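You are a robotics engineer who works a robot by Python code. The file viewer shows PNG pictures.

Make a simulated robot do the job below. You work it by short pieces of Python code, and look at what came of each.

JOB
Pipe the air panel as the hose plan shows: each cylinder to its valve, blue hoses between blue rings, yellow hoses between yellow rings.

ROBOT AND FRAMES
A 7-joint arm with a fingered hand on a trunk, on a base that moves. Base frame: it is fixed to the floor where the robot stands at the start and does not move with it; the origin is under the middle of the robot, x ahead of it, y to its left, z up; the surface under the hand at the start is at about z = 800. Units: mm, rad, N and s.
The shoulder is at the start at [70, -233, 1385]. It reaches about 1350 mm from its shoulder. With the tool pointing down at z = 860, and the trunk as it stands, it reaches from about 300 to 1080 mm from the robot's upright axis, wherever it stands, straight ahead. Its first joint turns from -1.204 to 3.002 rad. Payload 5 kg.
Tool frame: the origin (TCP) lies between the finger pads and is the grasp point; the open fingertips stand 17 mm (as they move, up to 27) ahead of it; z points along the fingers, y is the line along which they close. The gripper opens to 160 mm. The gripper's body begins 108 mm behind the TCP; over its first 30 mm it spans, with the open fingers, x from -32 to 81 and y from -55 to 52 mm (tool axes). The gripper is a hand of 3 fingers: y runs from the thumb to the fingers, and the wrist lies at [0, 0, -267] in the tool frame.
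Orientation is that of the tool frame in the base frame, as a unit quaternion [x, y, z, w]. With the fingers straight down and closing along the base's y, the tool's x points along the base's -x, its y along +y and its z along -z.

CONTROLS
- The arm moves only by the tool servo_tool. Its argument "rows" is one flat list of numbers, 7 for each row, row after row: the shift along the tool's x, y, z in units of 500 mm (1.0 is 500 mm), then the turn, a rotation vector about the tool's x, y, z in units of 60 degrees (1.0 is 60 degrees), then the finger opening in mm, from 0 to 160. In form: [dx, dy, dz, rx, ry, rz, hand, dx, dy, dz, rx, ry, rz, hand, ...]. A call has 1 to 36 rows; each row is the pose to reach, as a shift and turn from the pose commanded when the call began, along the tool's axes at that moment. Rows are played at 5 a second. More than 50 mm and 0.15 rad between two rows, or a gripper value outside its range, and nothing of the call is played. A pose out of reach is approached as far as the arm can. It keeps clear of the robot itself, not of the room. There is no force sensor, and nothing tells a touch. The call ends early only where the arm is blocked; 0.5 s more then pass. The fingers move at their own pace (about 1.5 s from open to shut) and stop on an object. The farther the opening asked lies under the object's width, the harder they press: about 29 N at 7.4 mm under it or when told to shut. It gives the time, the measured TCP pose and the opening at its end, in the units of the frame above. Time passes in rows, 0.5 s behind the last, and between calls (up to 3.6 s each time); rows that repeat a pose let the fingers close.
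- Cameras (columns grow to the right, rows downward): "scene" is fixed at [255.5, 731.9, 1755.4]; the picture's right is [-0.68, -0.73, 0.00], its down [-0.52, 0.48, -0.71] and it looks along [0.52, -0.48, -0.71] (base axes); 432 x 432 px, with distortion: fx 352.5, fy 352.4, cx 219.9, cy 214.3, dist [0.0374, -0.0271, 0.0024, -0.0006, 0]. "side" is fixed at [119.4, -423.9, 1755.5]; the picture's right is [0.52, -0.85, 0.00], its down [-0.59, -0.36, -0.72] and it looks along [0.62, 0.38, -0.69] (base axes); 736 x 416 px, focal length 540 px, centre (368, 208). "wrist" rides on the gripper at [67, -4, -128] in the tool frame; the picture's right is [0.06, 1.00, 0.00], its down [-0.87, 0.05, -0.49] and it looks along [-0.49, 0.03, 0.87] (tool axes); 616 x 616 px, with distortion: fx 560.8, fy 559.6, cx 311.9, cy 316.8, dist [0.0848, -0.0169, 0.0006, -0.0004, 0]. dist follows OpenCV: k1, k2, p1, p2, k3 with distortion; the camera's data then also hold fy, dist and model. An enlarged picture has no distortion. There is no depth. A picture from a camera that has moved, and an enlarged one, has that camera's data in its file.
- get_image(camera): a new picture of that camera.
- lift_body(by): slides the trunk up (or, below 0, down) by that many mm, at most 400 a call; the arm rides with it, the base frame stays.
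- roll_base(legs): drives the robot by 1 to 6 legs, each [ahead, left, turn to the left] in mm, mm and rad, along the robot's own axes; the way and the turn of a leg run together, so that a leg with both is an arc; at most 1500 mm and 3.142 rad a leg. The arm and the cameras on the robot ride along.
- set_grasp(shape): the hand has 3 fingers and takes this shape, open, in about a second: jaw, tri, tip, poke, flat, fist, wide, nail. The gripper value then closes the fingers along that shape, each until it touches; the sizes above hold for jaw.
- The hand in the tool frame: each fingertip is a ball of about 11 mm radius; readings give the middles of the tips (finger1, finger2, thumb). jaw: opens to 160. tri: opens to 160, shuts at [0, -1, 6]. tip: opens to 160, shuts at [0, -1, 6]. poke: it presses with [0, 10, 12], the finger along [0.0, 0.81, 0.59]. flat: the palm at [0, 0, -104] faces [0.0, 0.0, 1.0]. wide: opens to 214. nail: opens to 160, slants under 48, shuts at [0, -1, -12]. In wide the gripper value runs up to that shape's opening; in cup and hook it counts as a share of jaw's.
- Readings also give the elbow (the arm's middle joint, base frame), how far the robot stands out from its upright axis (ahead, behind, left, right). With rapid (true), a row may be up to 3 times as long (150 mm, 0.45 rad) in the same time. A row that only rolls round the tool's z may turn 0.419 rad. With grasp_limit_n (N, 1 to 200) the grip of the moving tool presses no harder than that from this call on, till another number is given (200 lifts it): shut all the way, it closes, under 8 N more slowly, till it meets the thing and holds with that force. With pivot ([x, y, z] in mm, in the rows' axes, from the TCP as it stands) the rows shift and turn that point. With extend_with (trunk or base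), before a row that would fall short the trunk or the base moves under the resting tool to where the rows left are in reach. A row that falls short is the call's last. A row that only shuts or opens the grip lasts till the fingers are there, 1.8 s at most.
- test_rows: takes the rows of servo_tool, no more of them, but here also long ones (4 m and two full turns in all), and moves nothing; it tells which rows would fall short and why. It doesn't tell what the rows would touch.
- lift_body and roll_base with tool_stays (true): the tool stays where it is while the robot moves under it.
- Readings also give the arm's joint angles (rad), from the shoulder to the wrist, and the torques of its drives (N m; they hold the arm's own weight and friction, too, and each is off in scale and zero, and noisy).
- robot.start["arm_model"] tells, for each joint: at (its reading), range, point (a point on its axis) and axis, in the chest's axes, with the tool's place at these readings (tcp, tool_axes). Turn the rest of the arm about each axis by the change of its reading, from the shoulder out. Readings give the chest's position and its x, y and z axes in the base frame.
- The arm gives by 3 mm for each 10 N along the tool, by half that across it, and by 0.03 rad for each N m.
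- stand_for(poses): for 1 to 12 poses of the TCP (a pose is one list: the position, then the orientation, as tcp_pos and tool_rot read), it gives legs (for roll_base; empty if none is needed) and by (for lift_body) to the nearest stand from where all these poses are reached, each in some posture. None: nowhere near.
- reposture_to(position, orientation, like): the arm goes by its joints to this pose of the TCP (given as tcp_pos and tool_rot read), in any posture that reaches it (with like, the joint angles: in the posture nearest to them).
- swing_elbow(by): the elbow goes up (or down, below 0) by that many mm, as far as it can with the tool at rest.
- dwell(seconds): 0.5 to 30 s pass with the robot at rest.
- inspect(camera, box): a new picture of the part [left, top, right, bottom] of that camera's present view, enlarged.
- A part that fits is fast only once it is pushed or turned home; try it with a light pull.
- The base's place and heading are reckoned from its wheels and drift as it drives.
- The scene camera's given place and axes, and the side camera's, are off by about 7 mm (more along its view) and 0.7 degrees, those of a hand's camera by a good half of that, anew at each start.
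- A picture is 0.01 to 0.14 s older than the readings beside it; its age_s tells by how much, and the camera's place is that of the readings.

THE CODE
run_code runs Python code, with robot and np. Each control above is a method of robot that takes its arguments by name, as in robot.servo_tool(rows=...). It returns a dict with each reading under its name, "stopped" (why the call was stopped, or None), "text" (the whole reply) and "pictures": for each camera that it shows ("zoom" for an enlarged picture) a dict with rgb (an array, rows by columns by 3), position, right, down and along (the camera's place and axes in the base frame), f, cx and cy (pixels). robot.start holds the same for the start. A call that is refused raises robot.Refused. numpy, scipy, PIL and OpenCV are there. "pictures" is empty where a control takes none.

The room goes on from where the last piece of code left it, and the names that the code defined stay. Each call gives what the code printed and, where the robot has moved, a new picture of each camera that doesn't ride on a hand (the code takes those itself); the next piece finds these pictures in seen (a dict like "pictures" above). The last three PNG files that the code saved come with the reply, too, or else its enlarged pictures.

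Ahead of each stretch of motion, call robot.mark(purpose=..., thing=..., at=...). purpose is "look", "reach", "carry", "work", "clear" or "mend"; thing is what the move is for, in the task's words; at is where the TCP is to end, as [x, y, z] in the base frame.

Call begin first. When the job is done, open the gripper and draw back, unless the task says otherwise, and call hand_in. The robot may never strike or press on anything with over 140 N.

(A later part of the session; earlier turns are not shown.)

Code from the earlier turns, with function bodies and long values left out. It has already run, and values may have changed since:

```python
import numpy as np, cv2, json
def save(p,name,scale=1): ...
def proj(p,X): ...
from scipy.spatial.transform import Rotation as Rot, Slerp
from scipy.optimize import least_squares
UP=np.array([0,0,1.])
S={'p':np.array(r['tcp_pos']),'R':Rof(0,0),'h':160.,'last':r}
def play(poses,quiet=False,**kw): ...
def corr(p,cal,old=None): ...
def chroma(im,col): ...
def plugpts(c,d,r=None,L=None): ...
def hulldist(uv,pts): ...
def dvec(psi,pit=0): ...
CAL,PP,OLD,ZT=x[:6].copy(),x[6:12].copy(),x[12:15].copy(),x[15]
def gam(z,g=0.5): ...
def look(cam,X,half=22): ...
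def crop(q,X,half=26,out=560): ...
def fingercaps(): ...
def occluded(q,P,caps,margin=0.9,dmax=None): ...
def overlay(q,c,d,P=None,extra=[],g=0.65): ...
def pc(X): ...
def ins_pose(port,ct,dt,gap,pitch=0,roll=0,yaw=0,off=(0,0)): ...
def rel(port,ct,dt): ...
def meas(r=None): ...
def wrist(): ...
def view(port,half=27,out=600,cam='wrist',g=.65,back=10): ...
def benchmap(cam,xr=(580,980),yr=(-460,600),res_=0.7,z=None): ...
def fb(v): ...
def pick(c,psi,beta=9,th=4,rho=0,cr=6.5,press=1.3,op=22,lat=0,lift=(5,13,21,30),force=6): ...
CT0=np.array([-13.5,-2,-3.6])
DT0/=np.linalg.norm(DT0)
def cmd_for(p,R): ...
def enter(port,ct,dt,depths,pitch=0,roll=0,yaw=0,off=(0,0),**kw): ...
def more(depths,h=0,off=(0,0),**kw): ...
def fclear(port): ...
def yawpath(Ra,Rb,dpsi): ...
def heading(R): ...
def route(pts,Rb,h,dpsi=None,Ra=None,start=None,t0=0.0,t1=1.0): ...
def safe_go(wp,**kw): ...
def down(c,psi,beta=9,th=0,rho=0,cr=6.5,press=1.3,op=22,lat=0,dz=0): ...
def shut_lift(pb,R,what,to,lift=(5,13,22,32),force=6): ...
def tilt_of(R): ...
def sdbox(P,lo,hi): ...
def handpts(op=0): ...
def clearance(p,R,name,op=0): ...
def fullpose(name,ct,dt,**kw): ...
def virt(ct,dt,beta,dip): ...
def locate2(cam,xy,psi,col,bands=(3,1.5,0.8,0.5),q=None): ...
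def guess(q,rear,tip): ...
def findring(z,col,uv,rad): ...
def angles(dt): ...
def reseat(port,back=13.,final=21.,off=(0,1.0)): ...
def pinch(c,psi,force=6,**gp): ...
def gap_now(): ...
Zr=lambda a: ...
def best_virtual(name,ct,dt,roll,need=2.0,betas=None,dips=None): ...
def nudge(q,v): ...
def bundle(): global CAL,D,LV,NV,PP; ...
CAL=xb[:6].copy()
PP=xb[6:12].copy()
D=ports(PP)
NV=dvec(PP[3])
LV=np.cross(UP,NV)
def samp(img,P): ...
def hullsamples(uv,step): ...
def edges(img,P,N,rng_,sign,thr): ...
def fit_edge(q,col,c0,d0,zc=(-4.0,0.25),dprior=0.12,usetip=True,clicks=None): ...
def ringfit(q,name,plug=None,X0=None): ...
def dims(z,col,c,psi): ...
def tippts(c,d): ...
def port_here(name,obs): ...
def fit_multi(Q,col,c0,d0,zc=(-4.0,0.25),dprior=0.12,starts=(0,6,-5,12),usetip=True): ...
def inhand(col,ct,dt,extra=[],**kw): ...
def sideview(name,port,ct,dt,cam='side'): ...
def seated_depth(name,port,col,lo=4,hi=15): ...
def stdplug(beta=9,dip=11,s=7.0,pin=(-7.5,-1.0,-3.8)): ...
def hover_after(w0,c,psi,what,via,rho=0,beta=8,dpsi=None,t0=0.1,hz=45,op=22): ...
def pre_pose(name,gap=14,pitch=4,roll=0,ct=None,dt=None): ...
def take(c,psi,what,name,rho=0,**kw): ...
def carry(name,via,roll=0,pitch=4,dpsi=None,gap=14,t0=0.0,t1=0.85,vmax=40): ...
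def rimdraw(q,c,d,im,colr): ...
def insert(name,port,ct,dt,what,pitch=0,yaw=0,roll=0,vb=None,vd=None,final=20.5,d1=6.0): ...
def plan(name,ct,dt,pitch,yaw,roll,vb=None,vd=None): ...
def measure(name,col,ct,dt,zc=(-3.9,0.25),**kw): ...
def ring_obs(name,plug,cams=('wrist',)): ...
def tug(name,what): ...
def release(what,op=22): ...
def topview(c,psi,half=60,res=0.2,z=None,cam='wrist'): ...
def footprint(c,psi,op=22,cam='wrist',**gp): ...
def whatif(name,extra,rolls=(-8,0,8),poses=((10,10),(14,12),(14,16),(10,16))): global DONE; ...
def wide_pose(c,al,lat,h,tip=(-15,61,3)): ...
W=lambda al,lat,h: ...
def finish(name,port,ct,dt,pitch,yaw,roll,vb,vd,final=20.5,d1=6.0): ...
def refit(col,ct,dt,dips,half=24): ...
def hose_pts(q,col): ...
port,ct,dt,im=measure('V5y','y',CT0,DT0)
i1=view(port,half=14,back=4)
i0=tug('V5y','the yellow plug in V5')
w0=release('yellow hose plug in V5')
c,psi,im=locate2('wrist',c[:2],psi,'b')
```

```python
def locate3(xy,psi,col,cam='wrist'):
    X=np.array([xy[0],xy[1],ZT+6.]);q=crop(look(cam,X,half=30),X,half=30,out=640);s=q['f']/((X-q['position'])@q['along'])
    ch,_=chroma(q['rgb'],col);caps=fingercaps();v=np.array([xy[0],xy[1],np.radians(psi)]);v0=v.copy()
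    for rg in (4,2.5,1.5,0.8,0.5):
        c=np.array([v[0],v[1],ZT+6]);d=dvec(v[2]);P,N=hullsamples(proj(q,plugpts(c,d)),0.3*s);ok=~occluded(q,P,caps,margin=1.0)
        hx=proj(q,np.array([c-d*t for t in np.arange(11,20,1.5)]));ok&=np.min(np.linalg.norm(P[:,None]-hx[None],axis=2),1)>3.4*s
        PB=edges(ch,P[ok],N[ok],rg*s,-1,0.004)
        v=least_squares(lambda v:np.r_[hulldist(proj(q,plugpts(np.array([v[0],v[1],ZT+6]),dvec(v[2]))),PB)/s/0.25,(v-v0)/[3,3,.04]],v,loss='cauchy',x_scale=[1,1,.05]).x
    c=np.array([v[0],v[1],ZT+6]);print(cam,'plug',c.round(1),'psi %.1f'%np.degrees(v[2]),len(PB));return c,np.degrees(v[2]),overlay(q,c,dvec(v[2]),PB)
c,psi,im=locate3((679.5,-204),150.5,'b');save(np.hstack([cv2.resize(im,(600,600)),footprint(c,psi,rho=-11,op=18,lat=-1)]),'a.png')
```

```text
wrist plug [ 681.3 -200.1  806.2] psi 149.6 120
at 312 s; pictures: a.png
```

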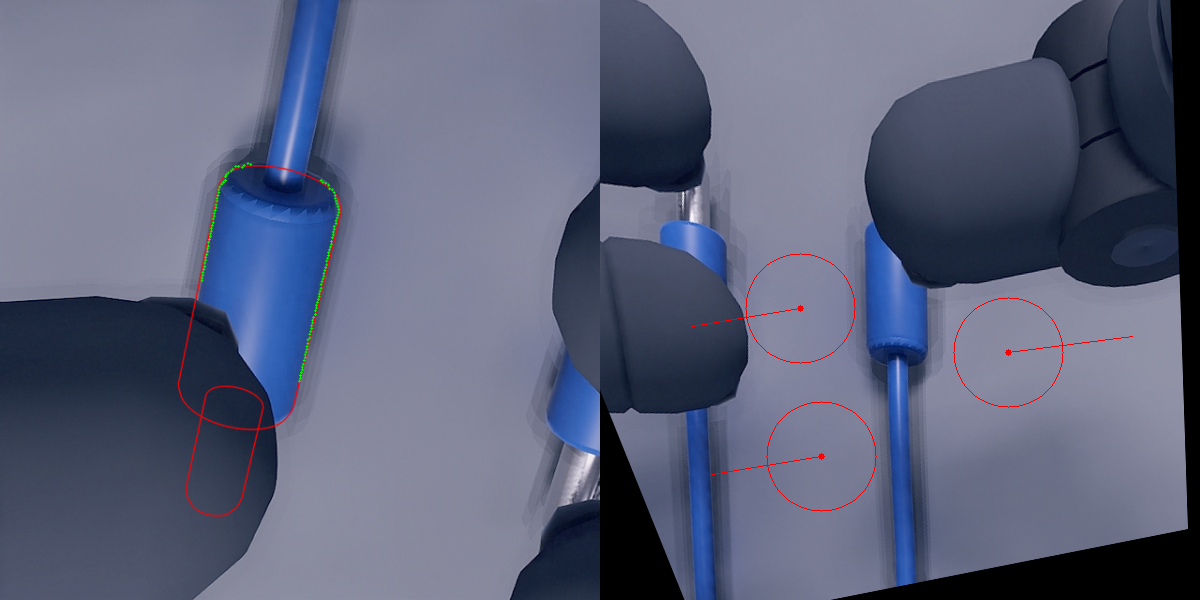

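```python
print(clearance(*ins_pose(D['V4b'],CT0,DT0,-15,pitch=5,roll=8),'V4b'))
take(c,psi,'blue hose plug to V4 blue port','V4b',rho=-11,cr=7.0,op=18,lat=-0.7)
carry('V4b',[(720,-185,915),(795,-120,955),(850,-88,925)],roll=8,pitch=5,t1=0.72)
save(gam(wrist(),.7),'b.png')
port,ct,dt,im=measure('V4b','b',CT0,DT0);save(im,'a.png')
```

```text
{'thumb': (8.9, 24.5), 'front': (1.1, 5.8), 'rear': (28.9, 17.7), 'palm': (6.1, 32.1), 'box': (6.0, 72.7), 'wrist': (26.9, 71.6)}
t 314.4 rows 7 tcp [ 692.7 -209.1  800.6] err [ 1.3 -0.   0.7] [0.0036 0.0033 0.0034] w 0.9 stopped None
  q [1.44, 0.974, -2.155, 1.7, -1.08, -0.194, -2.028] tips [[15.3, 5.4, -11.7], [-14.9, 13.5, -11.1], [0.1, -14.0, -14.5]]
pinch gap 27.5
gap after lift 26.6
every row is in reach
fingertips at the last pose, as now bent (base frame): [[879.0, -77.0, 887.0], [908.0, -68.0, 894.0], [895.0, -95.0, 889.0]]
t 321.0 rows 24 tcp [897.  -79.7 878.2] err [ 0.1 -0.1  0.4] [0.0065 0.0024 0.0009] w 0.0 stopped None
  q [1.321, 0.937, -1.751, 1.59, -0.942, -0.159, 0.546] tips [[15.4, 2.1, -13.0], [-14.9, 13.5, -11.1], [0.4, -12.1, -13.6]]
gap 25.6
in hand c [-12.59  -0.61  -3.49] beta 6.1 dip 3.8 tip [-37.89  -3.33  -1.79] z@pinch -3.83 inliers [115, 55, 117, 36] dips [np.float64(3.8), np.float64(8.9), np.float64(3.8), np.float64(11.1)]
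in hand c [-12.58  -0.6   -3.46] beta 6.3 dip 4.2 tip [-37.85  -3.41  -1.62] z@pinch -3.83 inliers [117] dips [np.float64(4.2)]
in hand c [-12.58  -0.6   -3.46] beta 6.3 dip 4.2 tip [-37.85  -3.41  -1.62] z@pinch -3.83 inliers [119] dips [np.float64(4.2)]
in hand c [-12.57  -0.6   -3.47] beta 6.3 dip 4.1 tip [-37.85  -3.41  -1.63] z@pinch -3.84 inliers [118] dips [np.float64(4.1)]
  rings [('V4b', 180, [-0.43, -0.1]), ('V5b', 125, [-0.4, -0.11])] rejected []
port shift [ 0.1  -0.41 -0.17] ct [-12.58  -0.6   -3.46] angles [6.3 4.2]
tip vs port: depth -14.6 left 0.99 up 1.03 | yaw 1.5 pitch 6.8
at 330 s; pictures: scene, side, b.png, a.png
```

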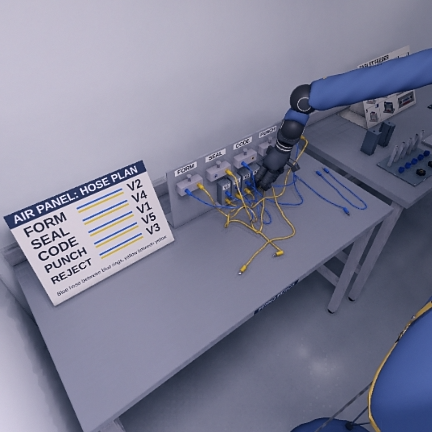

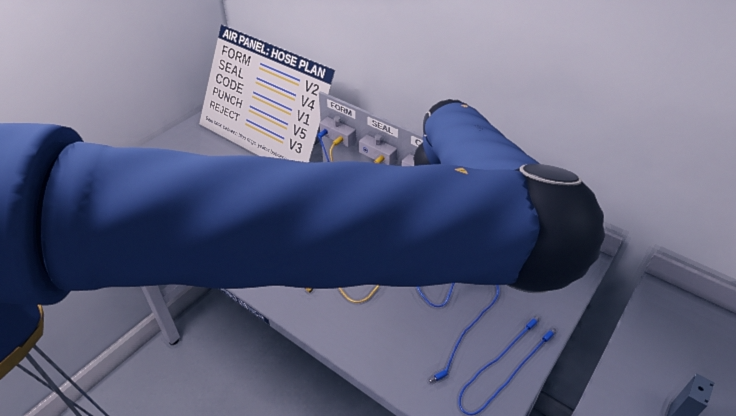

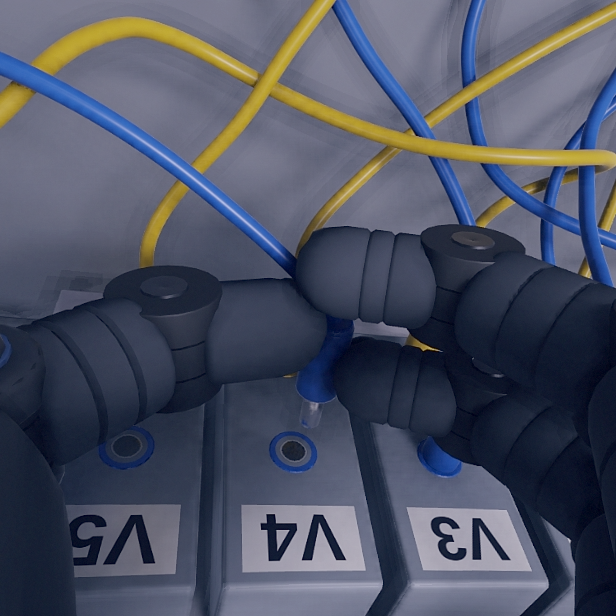

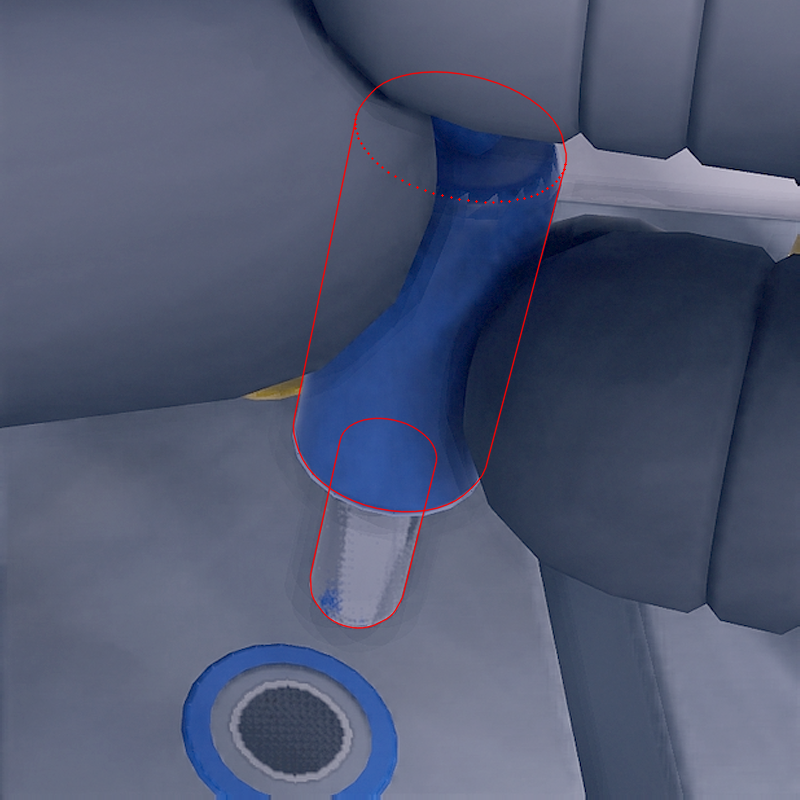

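```python
plan('V4b',ct,dt,5,2,8,12.5,12)
insert('V4b',port,ct,dt,'blue hose plug into V4 blue port',pitch=5,yaw=2,roll=8,vb=12.5,vd=12,final=21.5)
```

```text
entry {'thumb': (16.1, 26.2), 'front': (8.8, 7.5), 'rear': (36.7, 24.7), 'palm': (10.1, 35.0), 'box': (6.4, 74.4), 'wrist': (29.7, 74.8)}
home  {'thumb': (5.9, 27.4), 'front': (1.1, 9.6), 'rear': (27.9, 21.2), 'palm': (5.4, 37.6), 'box': (6.4, 76.4), 'wrist': (29.8, 78.1)}
t 331.8 rows 4 tcp [913.3 -82.1 877.9] err [-3.8  0.5 -0.2] [0.0025 0.004  0.004 ] w 0.0 stopped None
  q [1.332, 0.895, -1.749, 1.515, -0.984, -0.112, 0.522] tips [[15.4, 2.1, -13.0], [-15.4, 13.8, -10.1], [0.4, -12.1, -13.6]]
  dtorque [ 3.8  1.1  7.2 -4.7  2.3 -2.1  0.1]
tip vs port: depth 0.8 left 1.72 up -1.23 | yaw 2.1 pitch 4.7
entry not clean
at 332 s; pictures: scene, side, a.png
```

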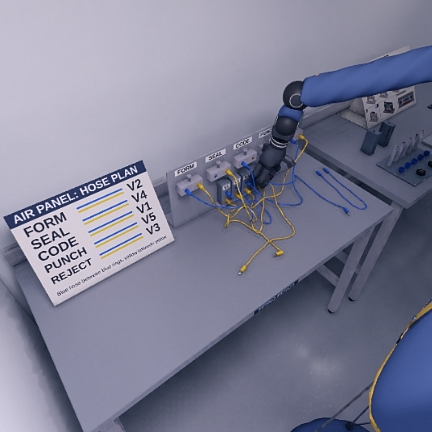

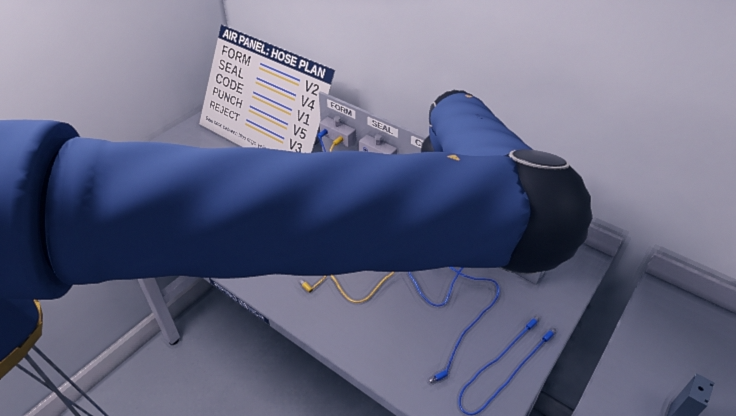

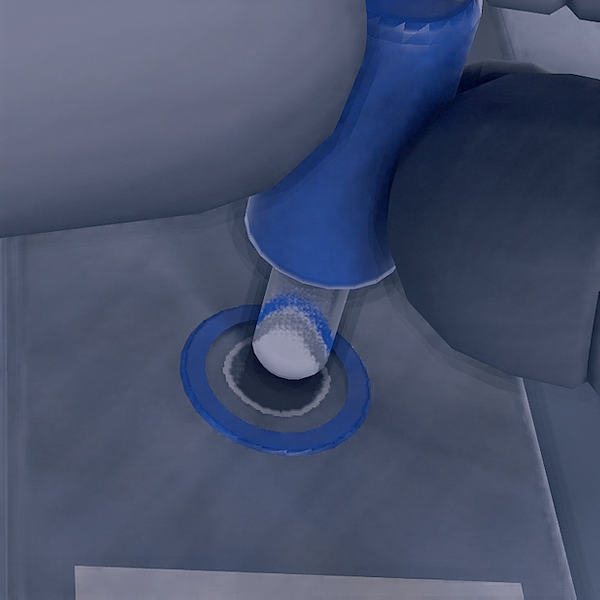

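```python
port2,c2,d2,im=measure('V4b','b',ct,dt);save(im,'a.png')
```

```text
in hand c [-10.86  -0.07  -3.57] beta 8.5 dip 5.0 tip [-35.99  -3.83  -1.35] z@pinch -3.87 inliers [117, 118, 117, 118] dips [np.float64(4.9), np.float64(5.0), np.float64(4.9), np.float64(5.0)]
in hand c [-10.87  -0.07  -3.58] beta 8.5 dip 5.1 tip [-35.99  -3.81  -1.33] z@pinch -3.88 inliers [116] dips [np.float64(5.1)]
in hand c [-10.87  -0.07  -3.58] beta 8.5 dip 5.0 tip [-35.99  -3.81  -1.34] z@pinch -3.88 inliers [115] dips [np.float64(5.0)]
in hand c [-10.87  -0.07  -3.58] beta 8.5 dip 5.1 tip [-36.    -3.81  -1.32] z@pinch -3.88 inliers [118] dips [np.float64(5.1)]
  rings [('V4b', 139, [0.08, -1.44])] rejected []
port shift [-0.68 -0.13 -0.84] ct [-10.87  -0.07  -3.58] angles [8.5 5.1]
tip vs port: depth -0.1 left 0.84 up -1.21 | yaw 0.2 pitch 3.5
at 332 s; pictures: a.png
```

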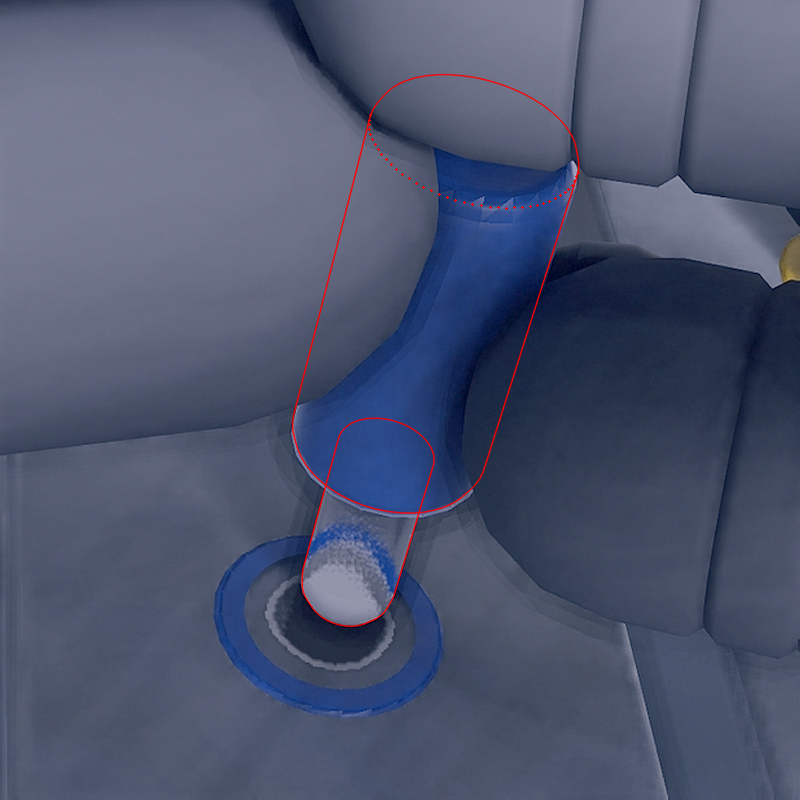

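```python
ct,dt=c2,d2
p0,R0=S['ins'];robot.mark(purpose='mend',thing='blue hose plug into V4 blue port',at=(p0+NV*16).round().tolist())
play([(p0+NV*1.5,R0,0),(p0-NV*0.8-LV*0.2+UP*1.7,R0,0)],quiet=True)
port,ct,dt,im=measure('V4b','b',ct,dt);save(im,'a.png')
```

```text
in hand c [-10.9   -0.12  -3.5 ] beta 9.0 dip 6.3 tip [-35.93  -4.09  -0.72] z@pinch -3.88 inliers [112, 112, 113, 113] dips [np.float64(6.2), np.float64(6.2), np.float64(6.3), np.float64(6.2)]
in hand c [-10.92  -0.12  -3.5 ] beta 9.0 dip 6.3 tip [-35.95  -4.08  -0.71] z@pinch -3.88 inliers [112] dips [np.float64(6.3)]
in hand c [-10.9   -0.12  -3.51] beta 9.0 dip 6.2 tip [-35.94  -4.08  -0.74] z@pinch -3.88 inliers [111] dips [np.float64(6.2)]
in hand c [-10.92  -0.12  -3.5 ] beta 9.0 dip 6.3 tip [-35.95  -4.08  -0.72] z@pinch -3.88 inliers [111] dips [np.float64(6.3)]
  rings [('V4b', 138, [-0.15, -1.75])] rejected []
port shift [-0.91 -0.42 -0.95] ct [-10.92  -0.12  -3.5 ] angles [9.  6.3]
tip vs port: depth -3.6 left -0.35 up 1.93 | yaw -0.4 pitch 2.4
at 333 s; pictures: scene, side, a.png
```

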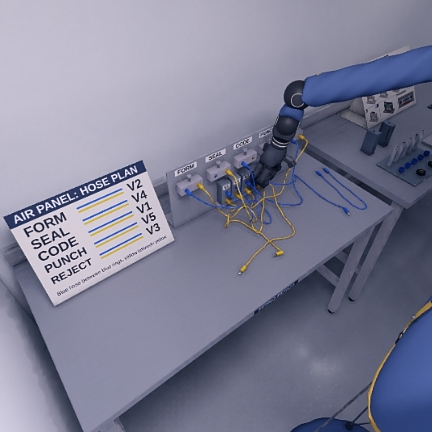

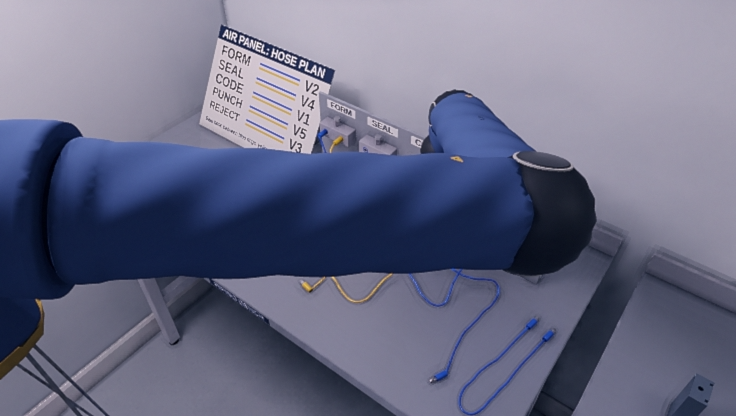

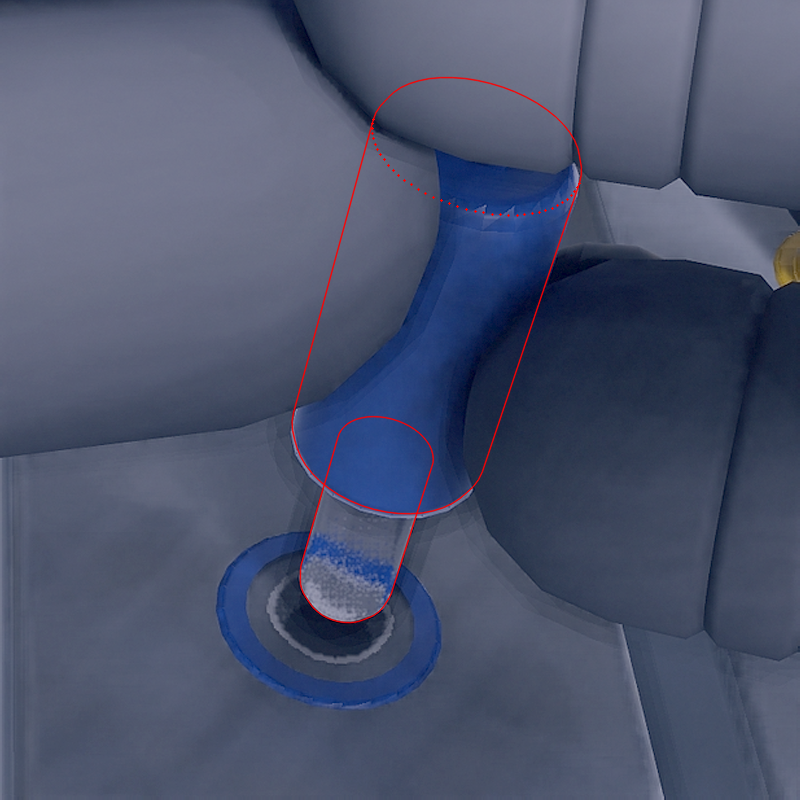

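```python
pit,yw=2.8,0.5
p0,R0=cmd_for(*ins_pose(port,ct,dt,0,pitch=pit,yaw=yw,roll=8));S['ins']=(p0,R0);S['tq0']=np.array(S['last']['joint torques'])
r=play([(p0+NV*k+LV*l+UP*u,R0,0) for k,l,u in ((-1.3,-0.1,1.2),(1,-0.1,0.2),(3.2,0,-0.2),(6,0,0))])
print('  dtorque',(np.array(r['joint torques'])-S['tq0']).round(1));rel(port,ct,dt);save(view(port,half=22),'a.png')
```

```text
t 333.8 rows 4 tcp [914.9 -82.2 877.5] err [-5.1  1.  -0.2] [-0.0013  0.0016  0.0036] w 0.0 stopped None
  q [1.339, 0.895, -1.766, 1.513, -0.965, -0.105, 0.508] tips [[15.4, 2.1, -13.0], [-15.4, 13.4, -10.6], [-0.3, -11.4, -13.2]]
  dtorque [ 5.   0.9  7.1 -5.5  2.5 -2.7 -0.1]
tip vs port: depth 2.4 left 2.23 up -1.97 | yaw 0.6 pitch 2.6
at 334 s; pictures: scene, side, a.png
```

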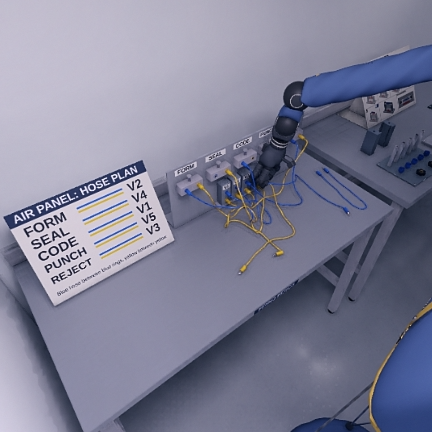

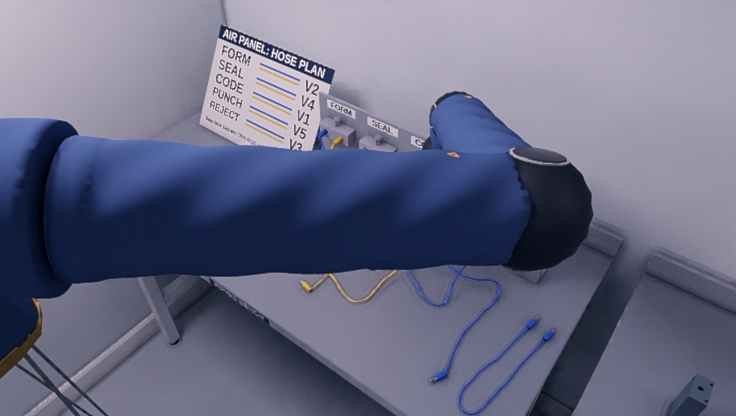

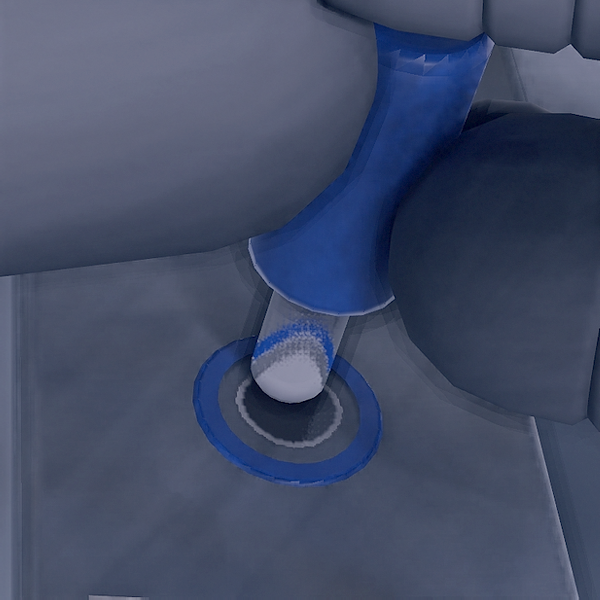

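```python
port2,c2,d2,im=measure('V4b','b',ct,dt);save(im,'a.png')
pm,Rm=meas();q0=corr(wrist(),CAL);tip=pm+Rm@(c2+d2*25.5);ray_=tip-q0['position'];ray_/=ray_@NV
e=tip-port2;e0=e-ray_*(e@NV);print('ray',pc(PP[:3]+ray_).round(2),'offset at contact',pc(PP[:3]+e0).round(2))
dtip=Rm@((c2+d2*25.5)-(ct+dt*25.5));print('in-hand change',pc(PP[:3]+dtip).round(2))
```

```text
in hand c [-10.09   0.02  -3.65] beta 10.5 dip 5.5 tip [-35.04  -4.6   -1.19] z@pinch -3.90 inliers [113, 113, 113, 113] dips [np.float64(5.5), np.float64(5.5), np.float64(5.5), np.float64(5.5)]
in hand c [-10.1    0.04  -3.65] beta 10.5 dip 5.5 tip [-35.05  -4.59  -1.19] z@pinch -3.91 inliers [111] dips [np.float64(5.5)]
in hand c [-10.1    0.04  -3.65] beta 10.5 dip 5.5 tip [-35.05  -4.59  -1.2 ] z@pinch -3.91 inliers [111] dips [np.float64(5.5)]
in hand c [-10.1    0.04  -3.65] beta 10.5 dip 5.6 tip [-35.06  -4.59  -1.18] z@pinch -3.91 inliers [111] dips [np.float64(5.6)]
  rings [('V4b', 140, [1.18, -0.25])] rejected []
port shift [-0.06  1.15 -0.2 ] ct [-10.1    0.04  -3.65] angles [10.5  5.5]
tip vs port: depth 0.7 left -0.04 up -2.48 | yaw -1.0 pitch 3.1
ray [ 1.    0.32 -0.89] offset at contact [-0.   -0.26 -1.87]
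in-hand change [-0.86 -0.7   0.24]
at 334 s; pictures: a.png
```

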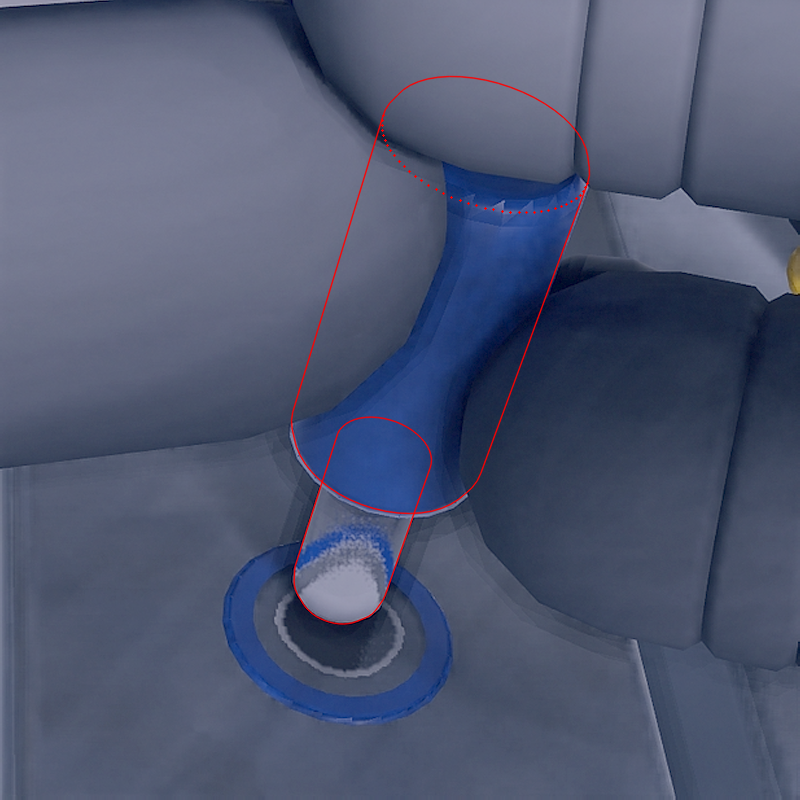

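```python
ct,dt=c2,d2
p0,R0=S['ins'];p0=p0+LV*0.6+UP*2.4;S['ins']=(p0,R0)
r=play([(p0+NV*0.5-UP*2-LV*0.5,R0,0),(p0-NV*2.3,R0,0),(p0-NV*0.5,R0,0),(p0+NV*2,R0,0),(p0+NV*4.2,R0,0)])
print('  dtorque',(np.array(r['joint torques'])-S['tq0']).round(1));rel(port2,ct,dt);save(view(port,half=22),'a.png')
```

```text
t 335.1 rows 5 tcp [917.1 -81.4 878.8] err [-1.1  1.1 -1.3] [-0.0027 -0.     -0.0026] w 0.0 stopped None
  q [1.34, 0.897, -1.761, 1.513, -0.969, -0.106, 0.51] tips [[15.4, 2.1, -13.0], [-15.4, 13.4, -10.6], [-0.3, -11.4, -13.2]]
  dtorque [ 1.3  1.3  0.9 -0.1  0.3 -0.8 -0. ]
tip vs port: depth 4.1 left -0.30 up 1.15 | yaw -1.1 pitch 3.3
at 335 s; pictures: scene, side, a.png
```

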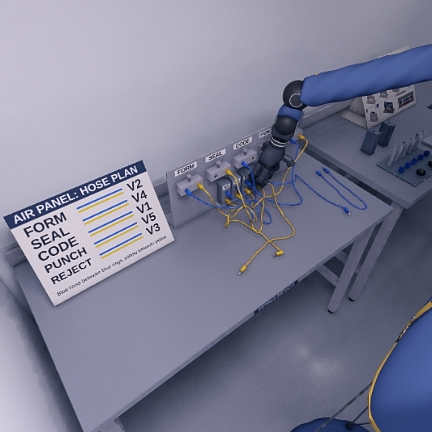

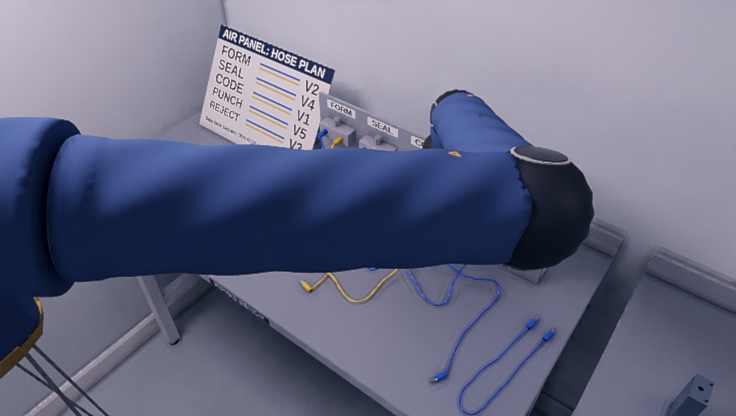

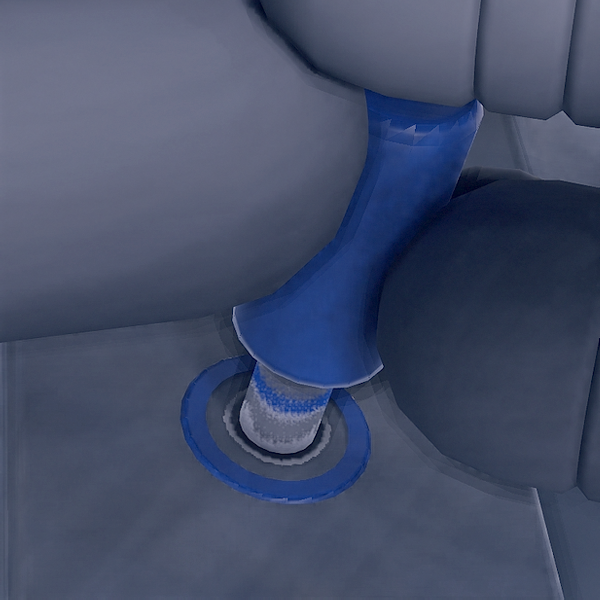

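```python
for vb,vd in ((15,14),(17,17),(17,19),(19,19)):
    cv,dv=virt(ct,dt,vb,vd);print(vb,vd,clearance(*ins_pose(D['V4b'],cv,dv,-14.5,roll=8),'V4b'))
```

```text
15 14 {'thumb': (2.8, 27.1), 'front': (-0.2, 10.1), 'rear': (25.8, 21.7), 'palm': (5.7, 40.2), 'box': (7.3, 77.8), 'wrist': (31.4, 80.9)}
17 17 {'thumb': (2.4, 26.6), 'front': (0.6, 10.4), 'rear': (25.7, 22.4), 'palm': (10.5, 44.0), 'box': (12.5, 79.6), 'wrist': (36.9, 84.9)}
17 19 {'thumb': (2.9, 26.3), 'front': (0.9, 10.6), 'rear': (25.7, 21.8), 'palm': (14.6, 46.0), 'box': (16.5, 80.6), 'wrist': (41.0, 86.8)}
19 19 {'thumb': (1.7, 26.3), 'front': (1.3, 10.7), 'rear': (25.6, 21.6), 'palm': (13.3, 47.6), 'box': (16.6, 81.0), 'wrist': (40.7, 88.4)}
at 335 s; pictures: none, as the robot has not moved
```

```python
robot.mark(purpose='work',thing='blue hose plug into V4 blue port',at=(S['ins'][0]+NV*18).round().tolist())
cv,dv=virt(ct,dt,17.5,18)
pA,RA_=S['ins'];pm0_,Rm0_=ins_pose(port,ct,dt,0,pitch=3.2,roll=8,yaw=-1);pn,Rn=ins_pose(port,cv,dv,0,roll=8,off=(0,0.2))
pB=pA+(pn-pm0_)+NV*0.6;RB_=(Rn@Rm0_.T)@RA_;sl=Slerp([0,1],Rot.from_matrix([RA_,RB_]))
r=play([(pA+(pB-pA)*t+NV*k,sl(t).as_matrix(),0) for t,k in ((.1,6.5),(.4,7.5),(.7,8.3),(1,9),(1,13),(1,17),(1,21))]);S['ins']=(pB,RB_)
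print('  dtorque',(np.array(r['joint torques'])-S['tq0']).round(1));rel(port,cv,dv);fclear(port)
save(np.hstack([view(port,half=22),view(port,half=14,back=4)]),'a.png')
```

```text
t 336.8 rows 7 tcp [930.5 -84.1 878.5] err [-6.1  0.7 -2.2] [ 0.0024  0.0054 -0.0015] w 0.0 stopped None
  q [1.292, 0.969, -1.747, 1.58, -0.764, -0.169, 0.349] tips [[15.4, 2.1, -13.0], [-14.6, 13.5, -10.1], [-0.3, -11.4, -13.2]]
  dtorque [ 8.3  0.7 15.3 -5.3  4.4 -2.9  0. ]
tip vs port: depth 15.6 left 0.18 up -0.20 | yaw -0.2 pitch -0.2
front finger to face 0.7
at 337 s; pictures: scene, side, a.png
```

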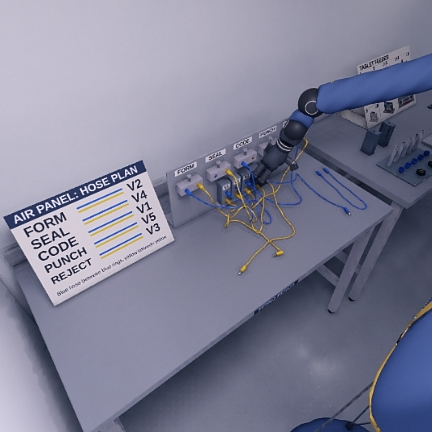

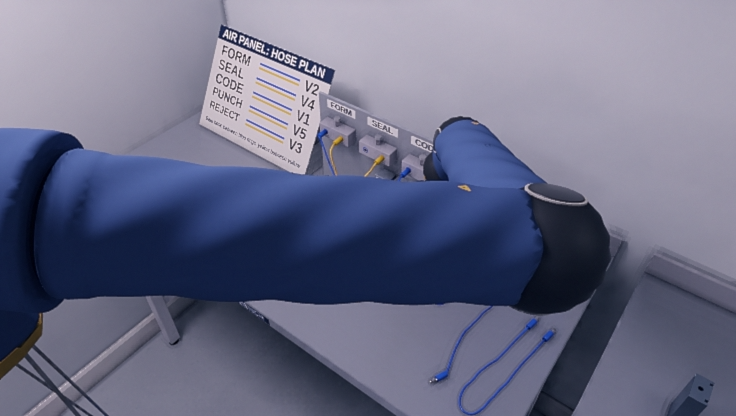

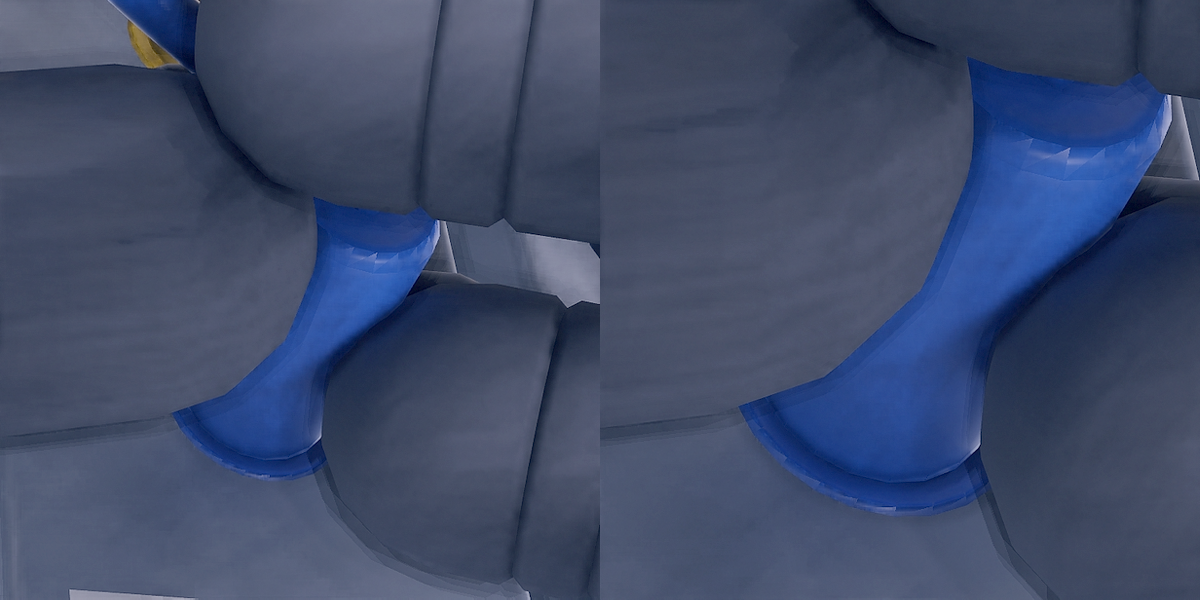

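```python
i0=tug('V4b','the blue plug in V4')
save(benchmap('scene',xr=(580,980),yr=(-460,300),res_=0.6),'c.png')
save(benchmap('side',xr=(580,900),yr=(-460,-100),res_=0.45),'b.png');save(i0,'a.png')
```

```text
dtorque [ 1.5  3.3  4.1  2.2  0.8  0.2 -0.2]
at 337 s; pictures: scene, side, c.png, b.png, a.png
```

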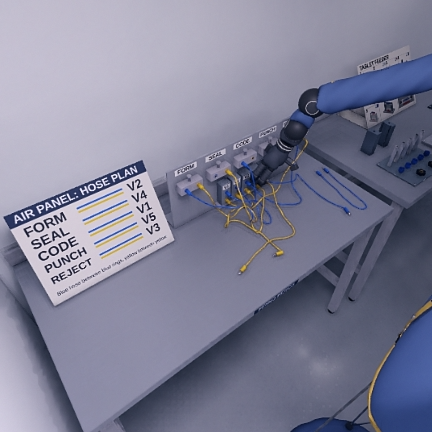

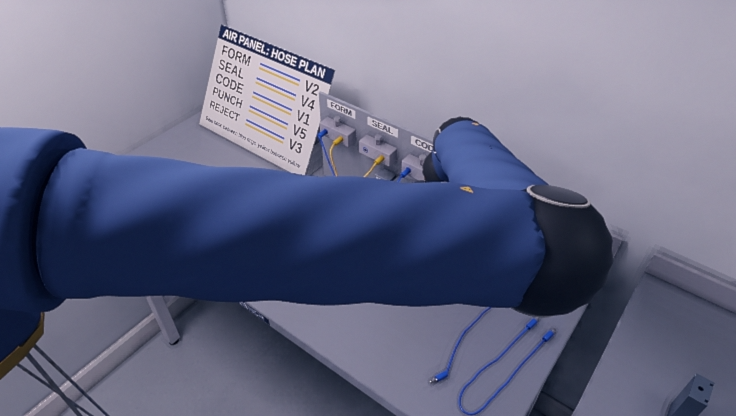

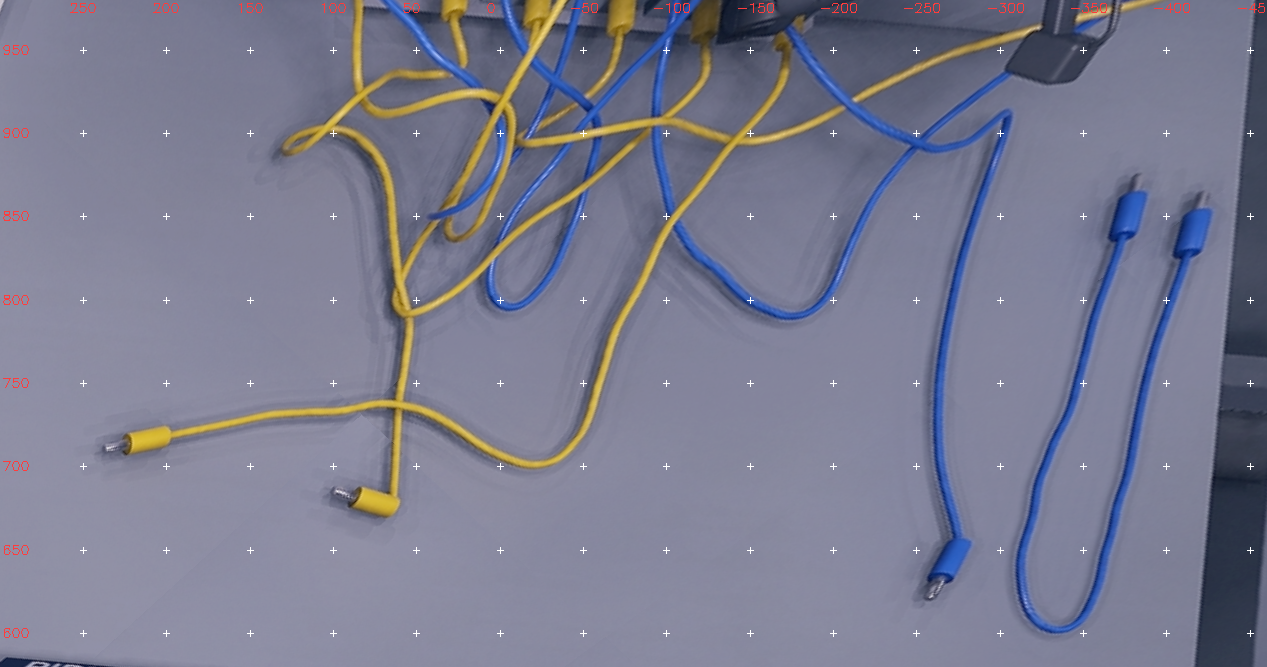

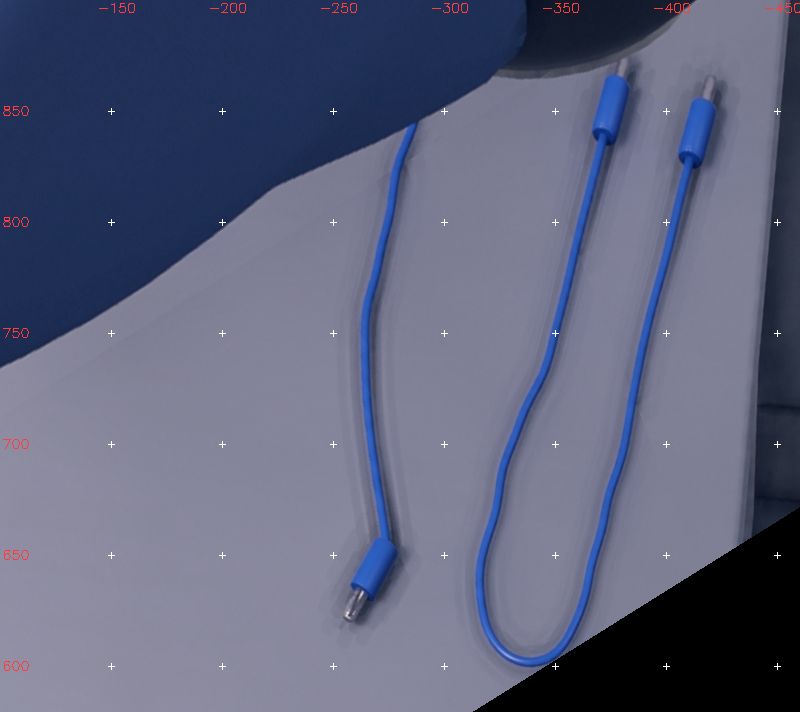

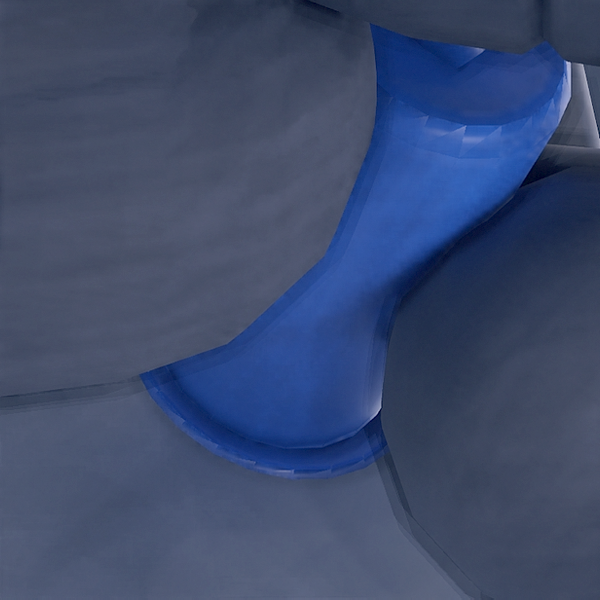

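```python
c,psi,_=locate2('side',(644,-268),152,'b');c=c+np.array([2,4,0])
w0=release('blue hose plug in V4')
hover_after(w0,c,psi,'blue hose for SEAL-V4, second plug',[(825,-110,965),(710,-215,940)],rho=-3,t0=0.2)
c,psi,im=locate3(c[:2],psi,'b');save(np.hstack([cv2.resize(im,(600,600)),footprint(c,psi,rho=-3,cr=7)]),'a.png')
```

```text
side plug [ 643.1 -268.8  806.2] psi 151.3 med res mm 0.15 125
every row is in reach
fingertips at the last pose, as now bent (base frame): [[663.0, -298.0, 857.0], [635.0, -287.0, 859.0], [665.0, -250.0, 857.0]]
t 344.0 rows 23 tcp [ 656.3 -271.4  845.4] err [0.1 0.4 0.8] [0.0051 0.     0.0002] w 22.7 stopped None
  q [1.492, 1.213, -2.115, 1.784, -1.035, -0.14, -2.236] tips [[15.4, 21.5, -11.8], [-14.9, 22.3, -11.9], [-0.3, -23.6, -12.6]]
wrist plug [ 646.9 -265.7  806.2] psi 146.4 51
at 344 s; pictures: scene, side, a.png
```

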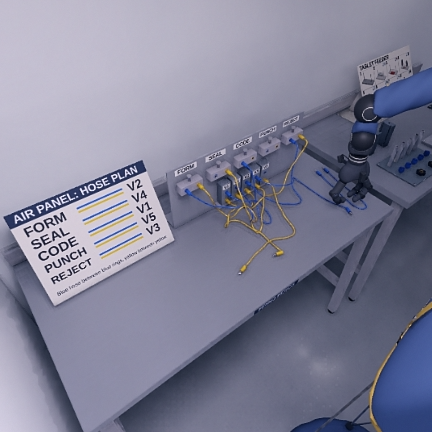

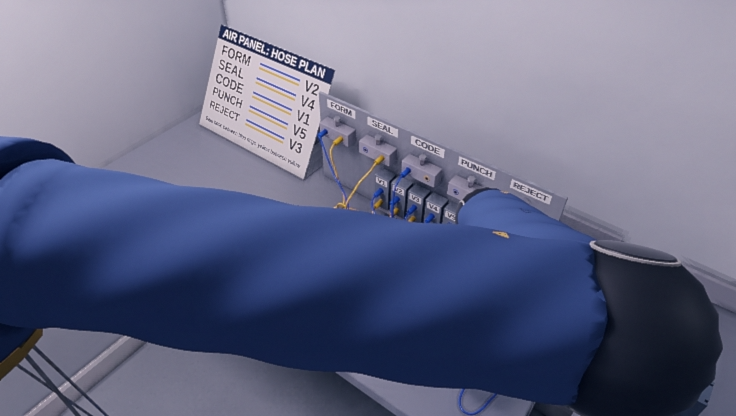

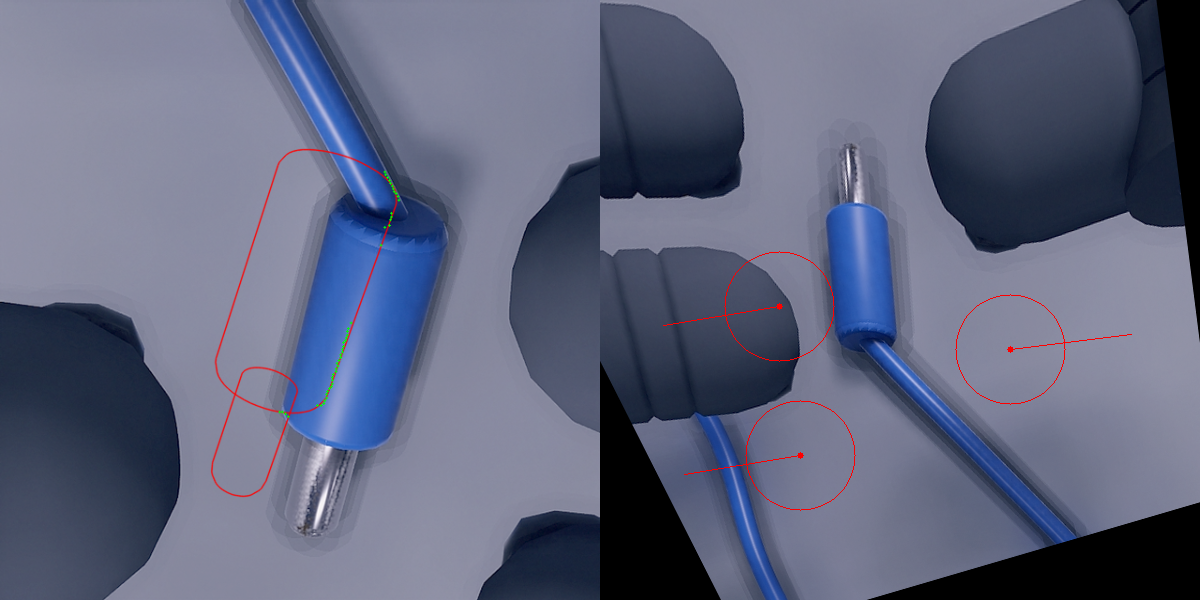

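```python
c,psi,im=locate3((640.4,-271),151,'b');save(np.hstack([cv2.resize(im,(600,600)),footprint(c,psi,rho=-8,cr=7.3,op=20,beta=8)]),'a.png')
```

```text
wrist plug [ 640.8 -270.1  806.2] psi 151.2 208
at 344 s; pictures: a.png
```

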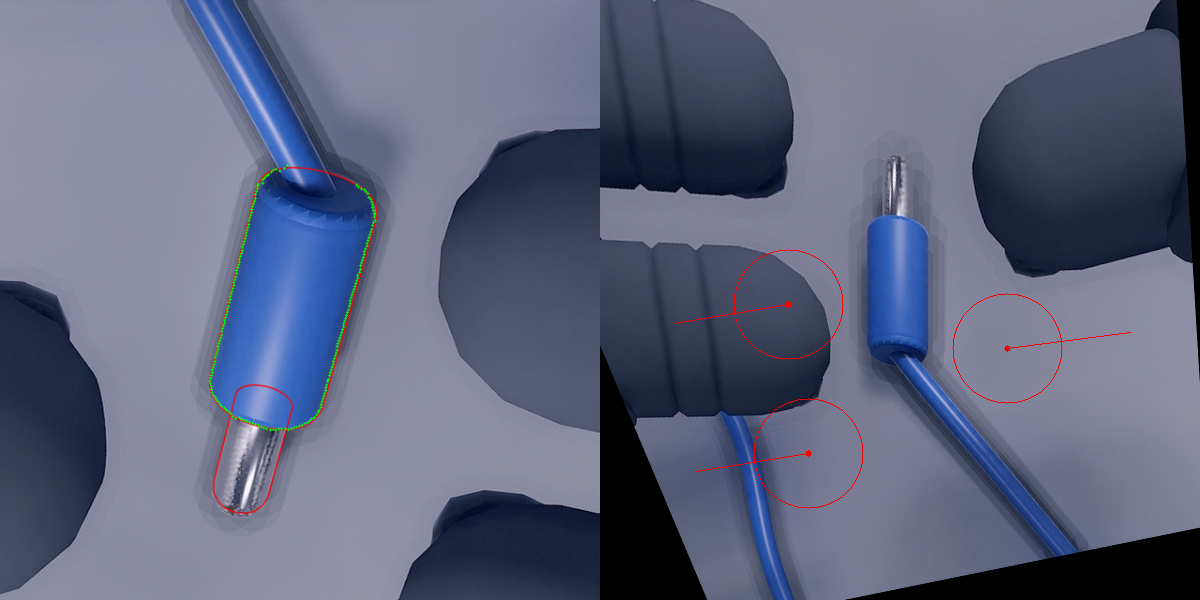

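```python
print(clearance(*ins_pose(D['SEALb'],CT0,DT0,-15,pitch=0,roll=-10),'SEALb'))
take(c,psi,'blue hose plug to SEAL blue port','SEALb',rho=-10,cr=7.3,op=20,lat=-0.5)
carry('SEALb',[(685,-220,930),(740,-30,1010),(815,100,1020)],roll=-10,pitch=0,t1=0.8)
save(gam(wrist(),.7),'b.png')
port,ct,dt,im=measure('SEALb','b',CT0,DT0);save(im,'a.png')
```

```text
{'thumb': (8.1, 7.3), 'front': (0.3, 13.0), 'rear': (28.7, 27.9), 'palm': (53.8, 88.4), 'box': (56.6, 99.0), 'wrist': (81.0, 99.0)}
t 346.9 rows 7 tcp [ 651.3 -278.3  801. ] err [-0.2  0.7  1.2] [ 0.0052  0.0019 -0.0024] w 1.5 stopped None
  q [1.426, 1.117, -2.138, 1.723, -1.056, -0.216, -2.18] tips [[15.4, 7.6, -12.2], [-15.0, 10.9, -10.9], [0.3, -14.2, -14.8]]
pinch gap 25.1
gap after lift 25.4
every row is in reach
fingertips at the last pose, as now bent (base frame): [[896.0, 117.0, 992.0], [926.0, 124.0, 992.0], [912.0, 98.0, 997.0]]
t 353.7 rows 25 tcp [911.3 110.2 982.7] err [-1.6 -0.   1.6] [-0.0018  0.0026  0.0007] w 0.0 stopped None
  q [1.525, 0.496, -1.88, 1.55, -1.349, -0.195, 1.011] tips [[15.3, 0.4, -13.9], [-15.0, 10.2, -8.7], [0.3, -10.7, -12.6]]
gap 20.9
in hand c [-12.08  -3.57  -3.08] beta 26.5 dip 8.9 tip [-34.62 -14.82   0.85] z@pinch -3.87 inliers [70, 67, 22, 74] dips [np.float64(11.8), np.float64(11.3), np.float64(8.7), np.float64(8.9)]
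in hand c [-11.06  -3.53  -3.76] beta 28.4 dip 1.6 tip [-33.48 -15.66  -3.04] z@pinch -3.87 inliers [89] dips [np.float64(1.6)]
in hand c [-11.07  -3.54  -3.75] beta 28.3 dip 1.7 tip [-33.5  -15.64  -3.  ] z@pinch -3.87 inliers [83] dips [np.float64(1.7)]
in hand c [-12.4   -3.54  -2.9 ] beta 26.9 dip 10.1 tip [-34.78 -14.92   1.56] z@pinch -3.88 inliers [69] dips [np.float64(10.1)]
  rings [('SEALb', 180, [-0.68, 0.72])] rejected []
port shift [ 0.36 -0.68  0.39] ct [-11.06  -3.53  -3.76] angles [28.4  1.6]
tip vs port: depth -19.9 left -10.37 up 4.19 | yaw -19.7 pitch 6.7
at 354 s; pictures: scene, side, b.png, a.png
```

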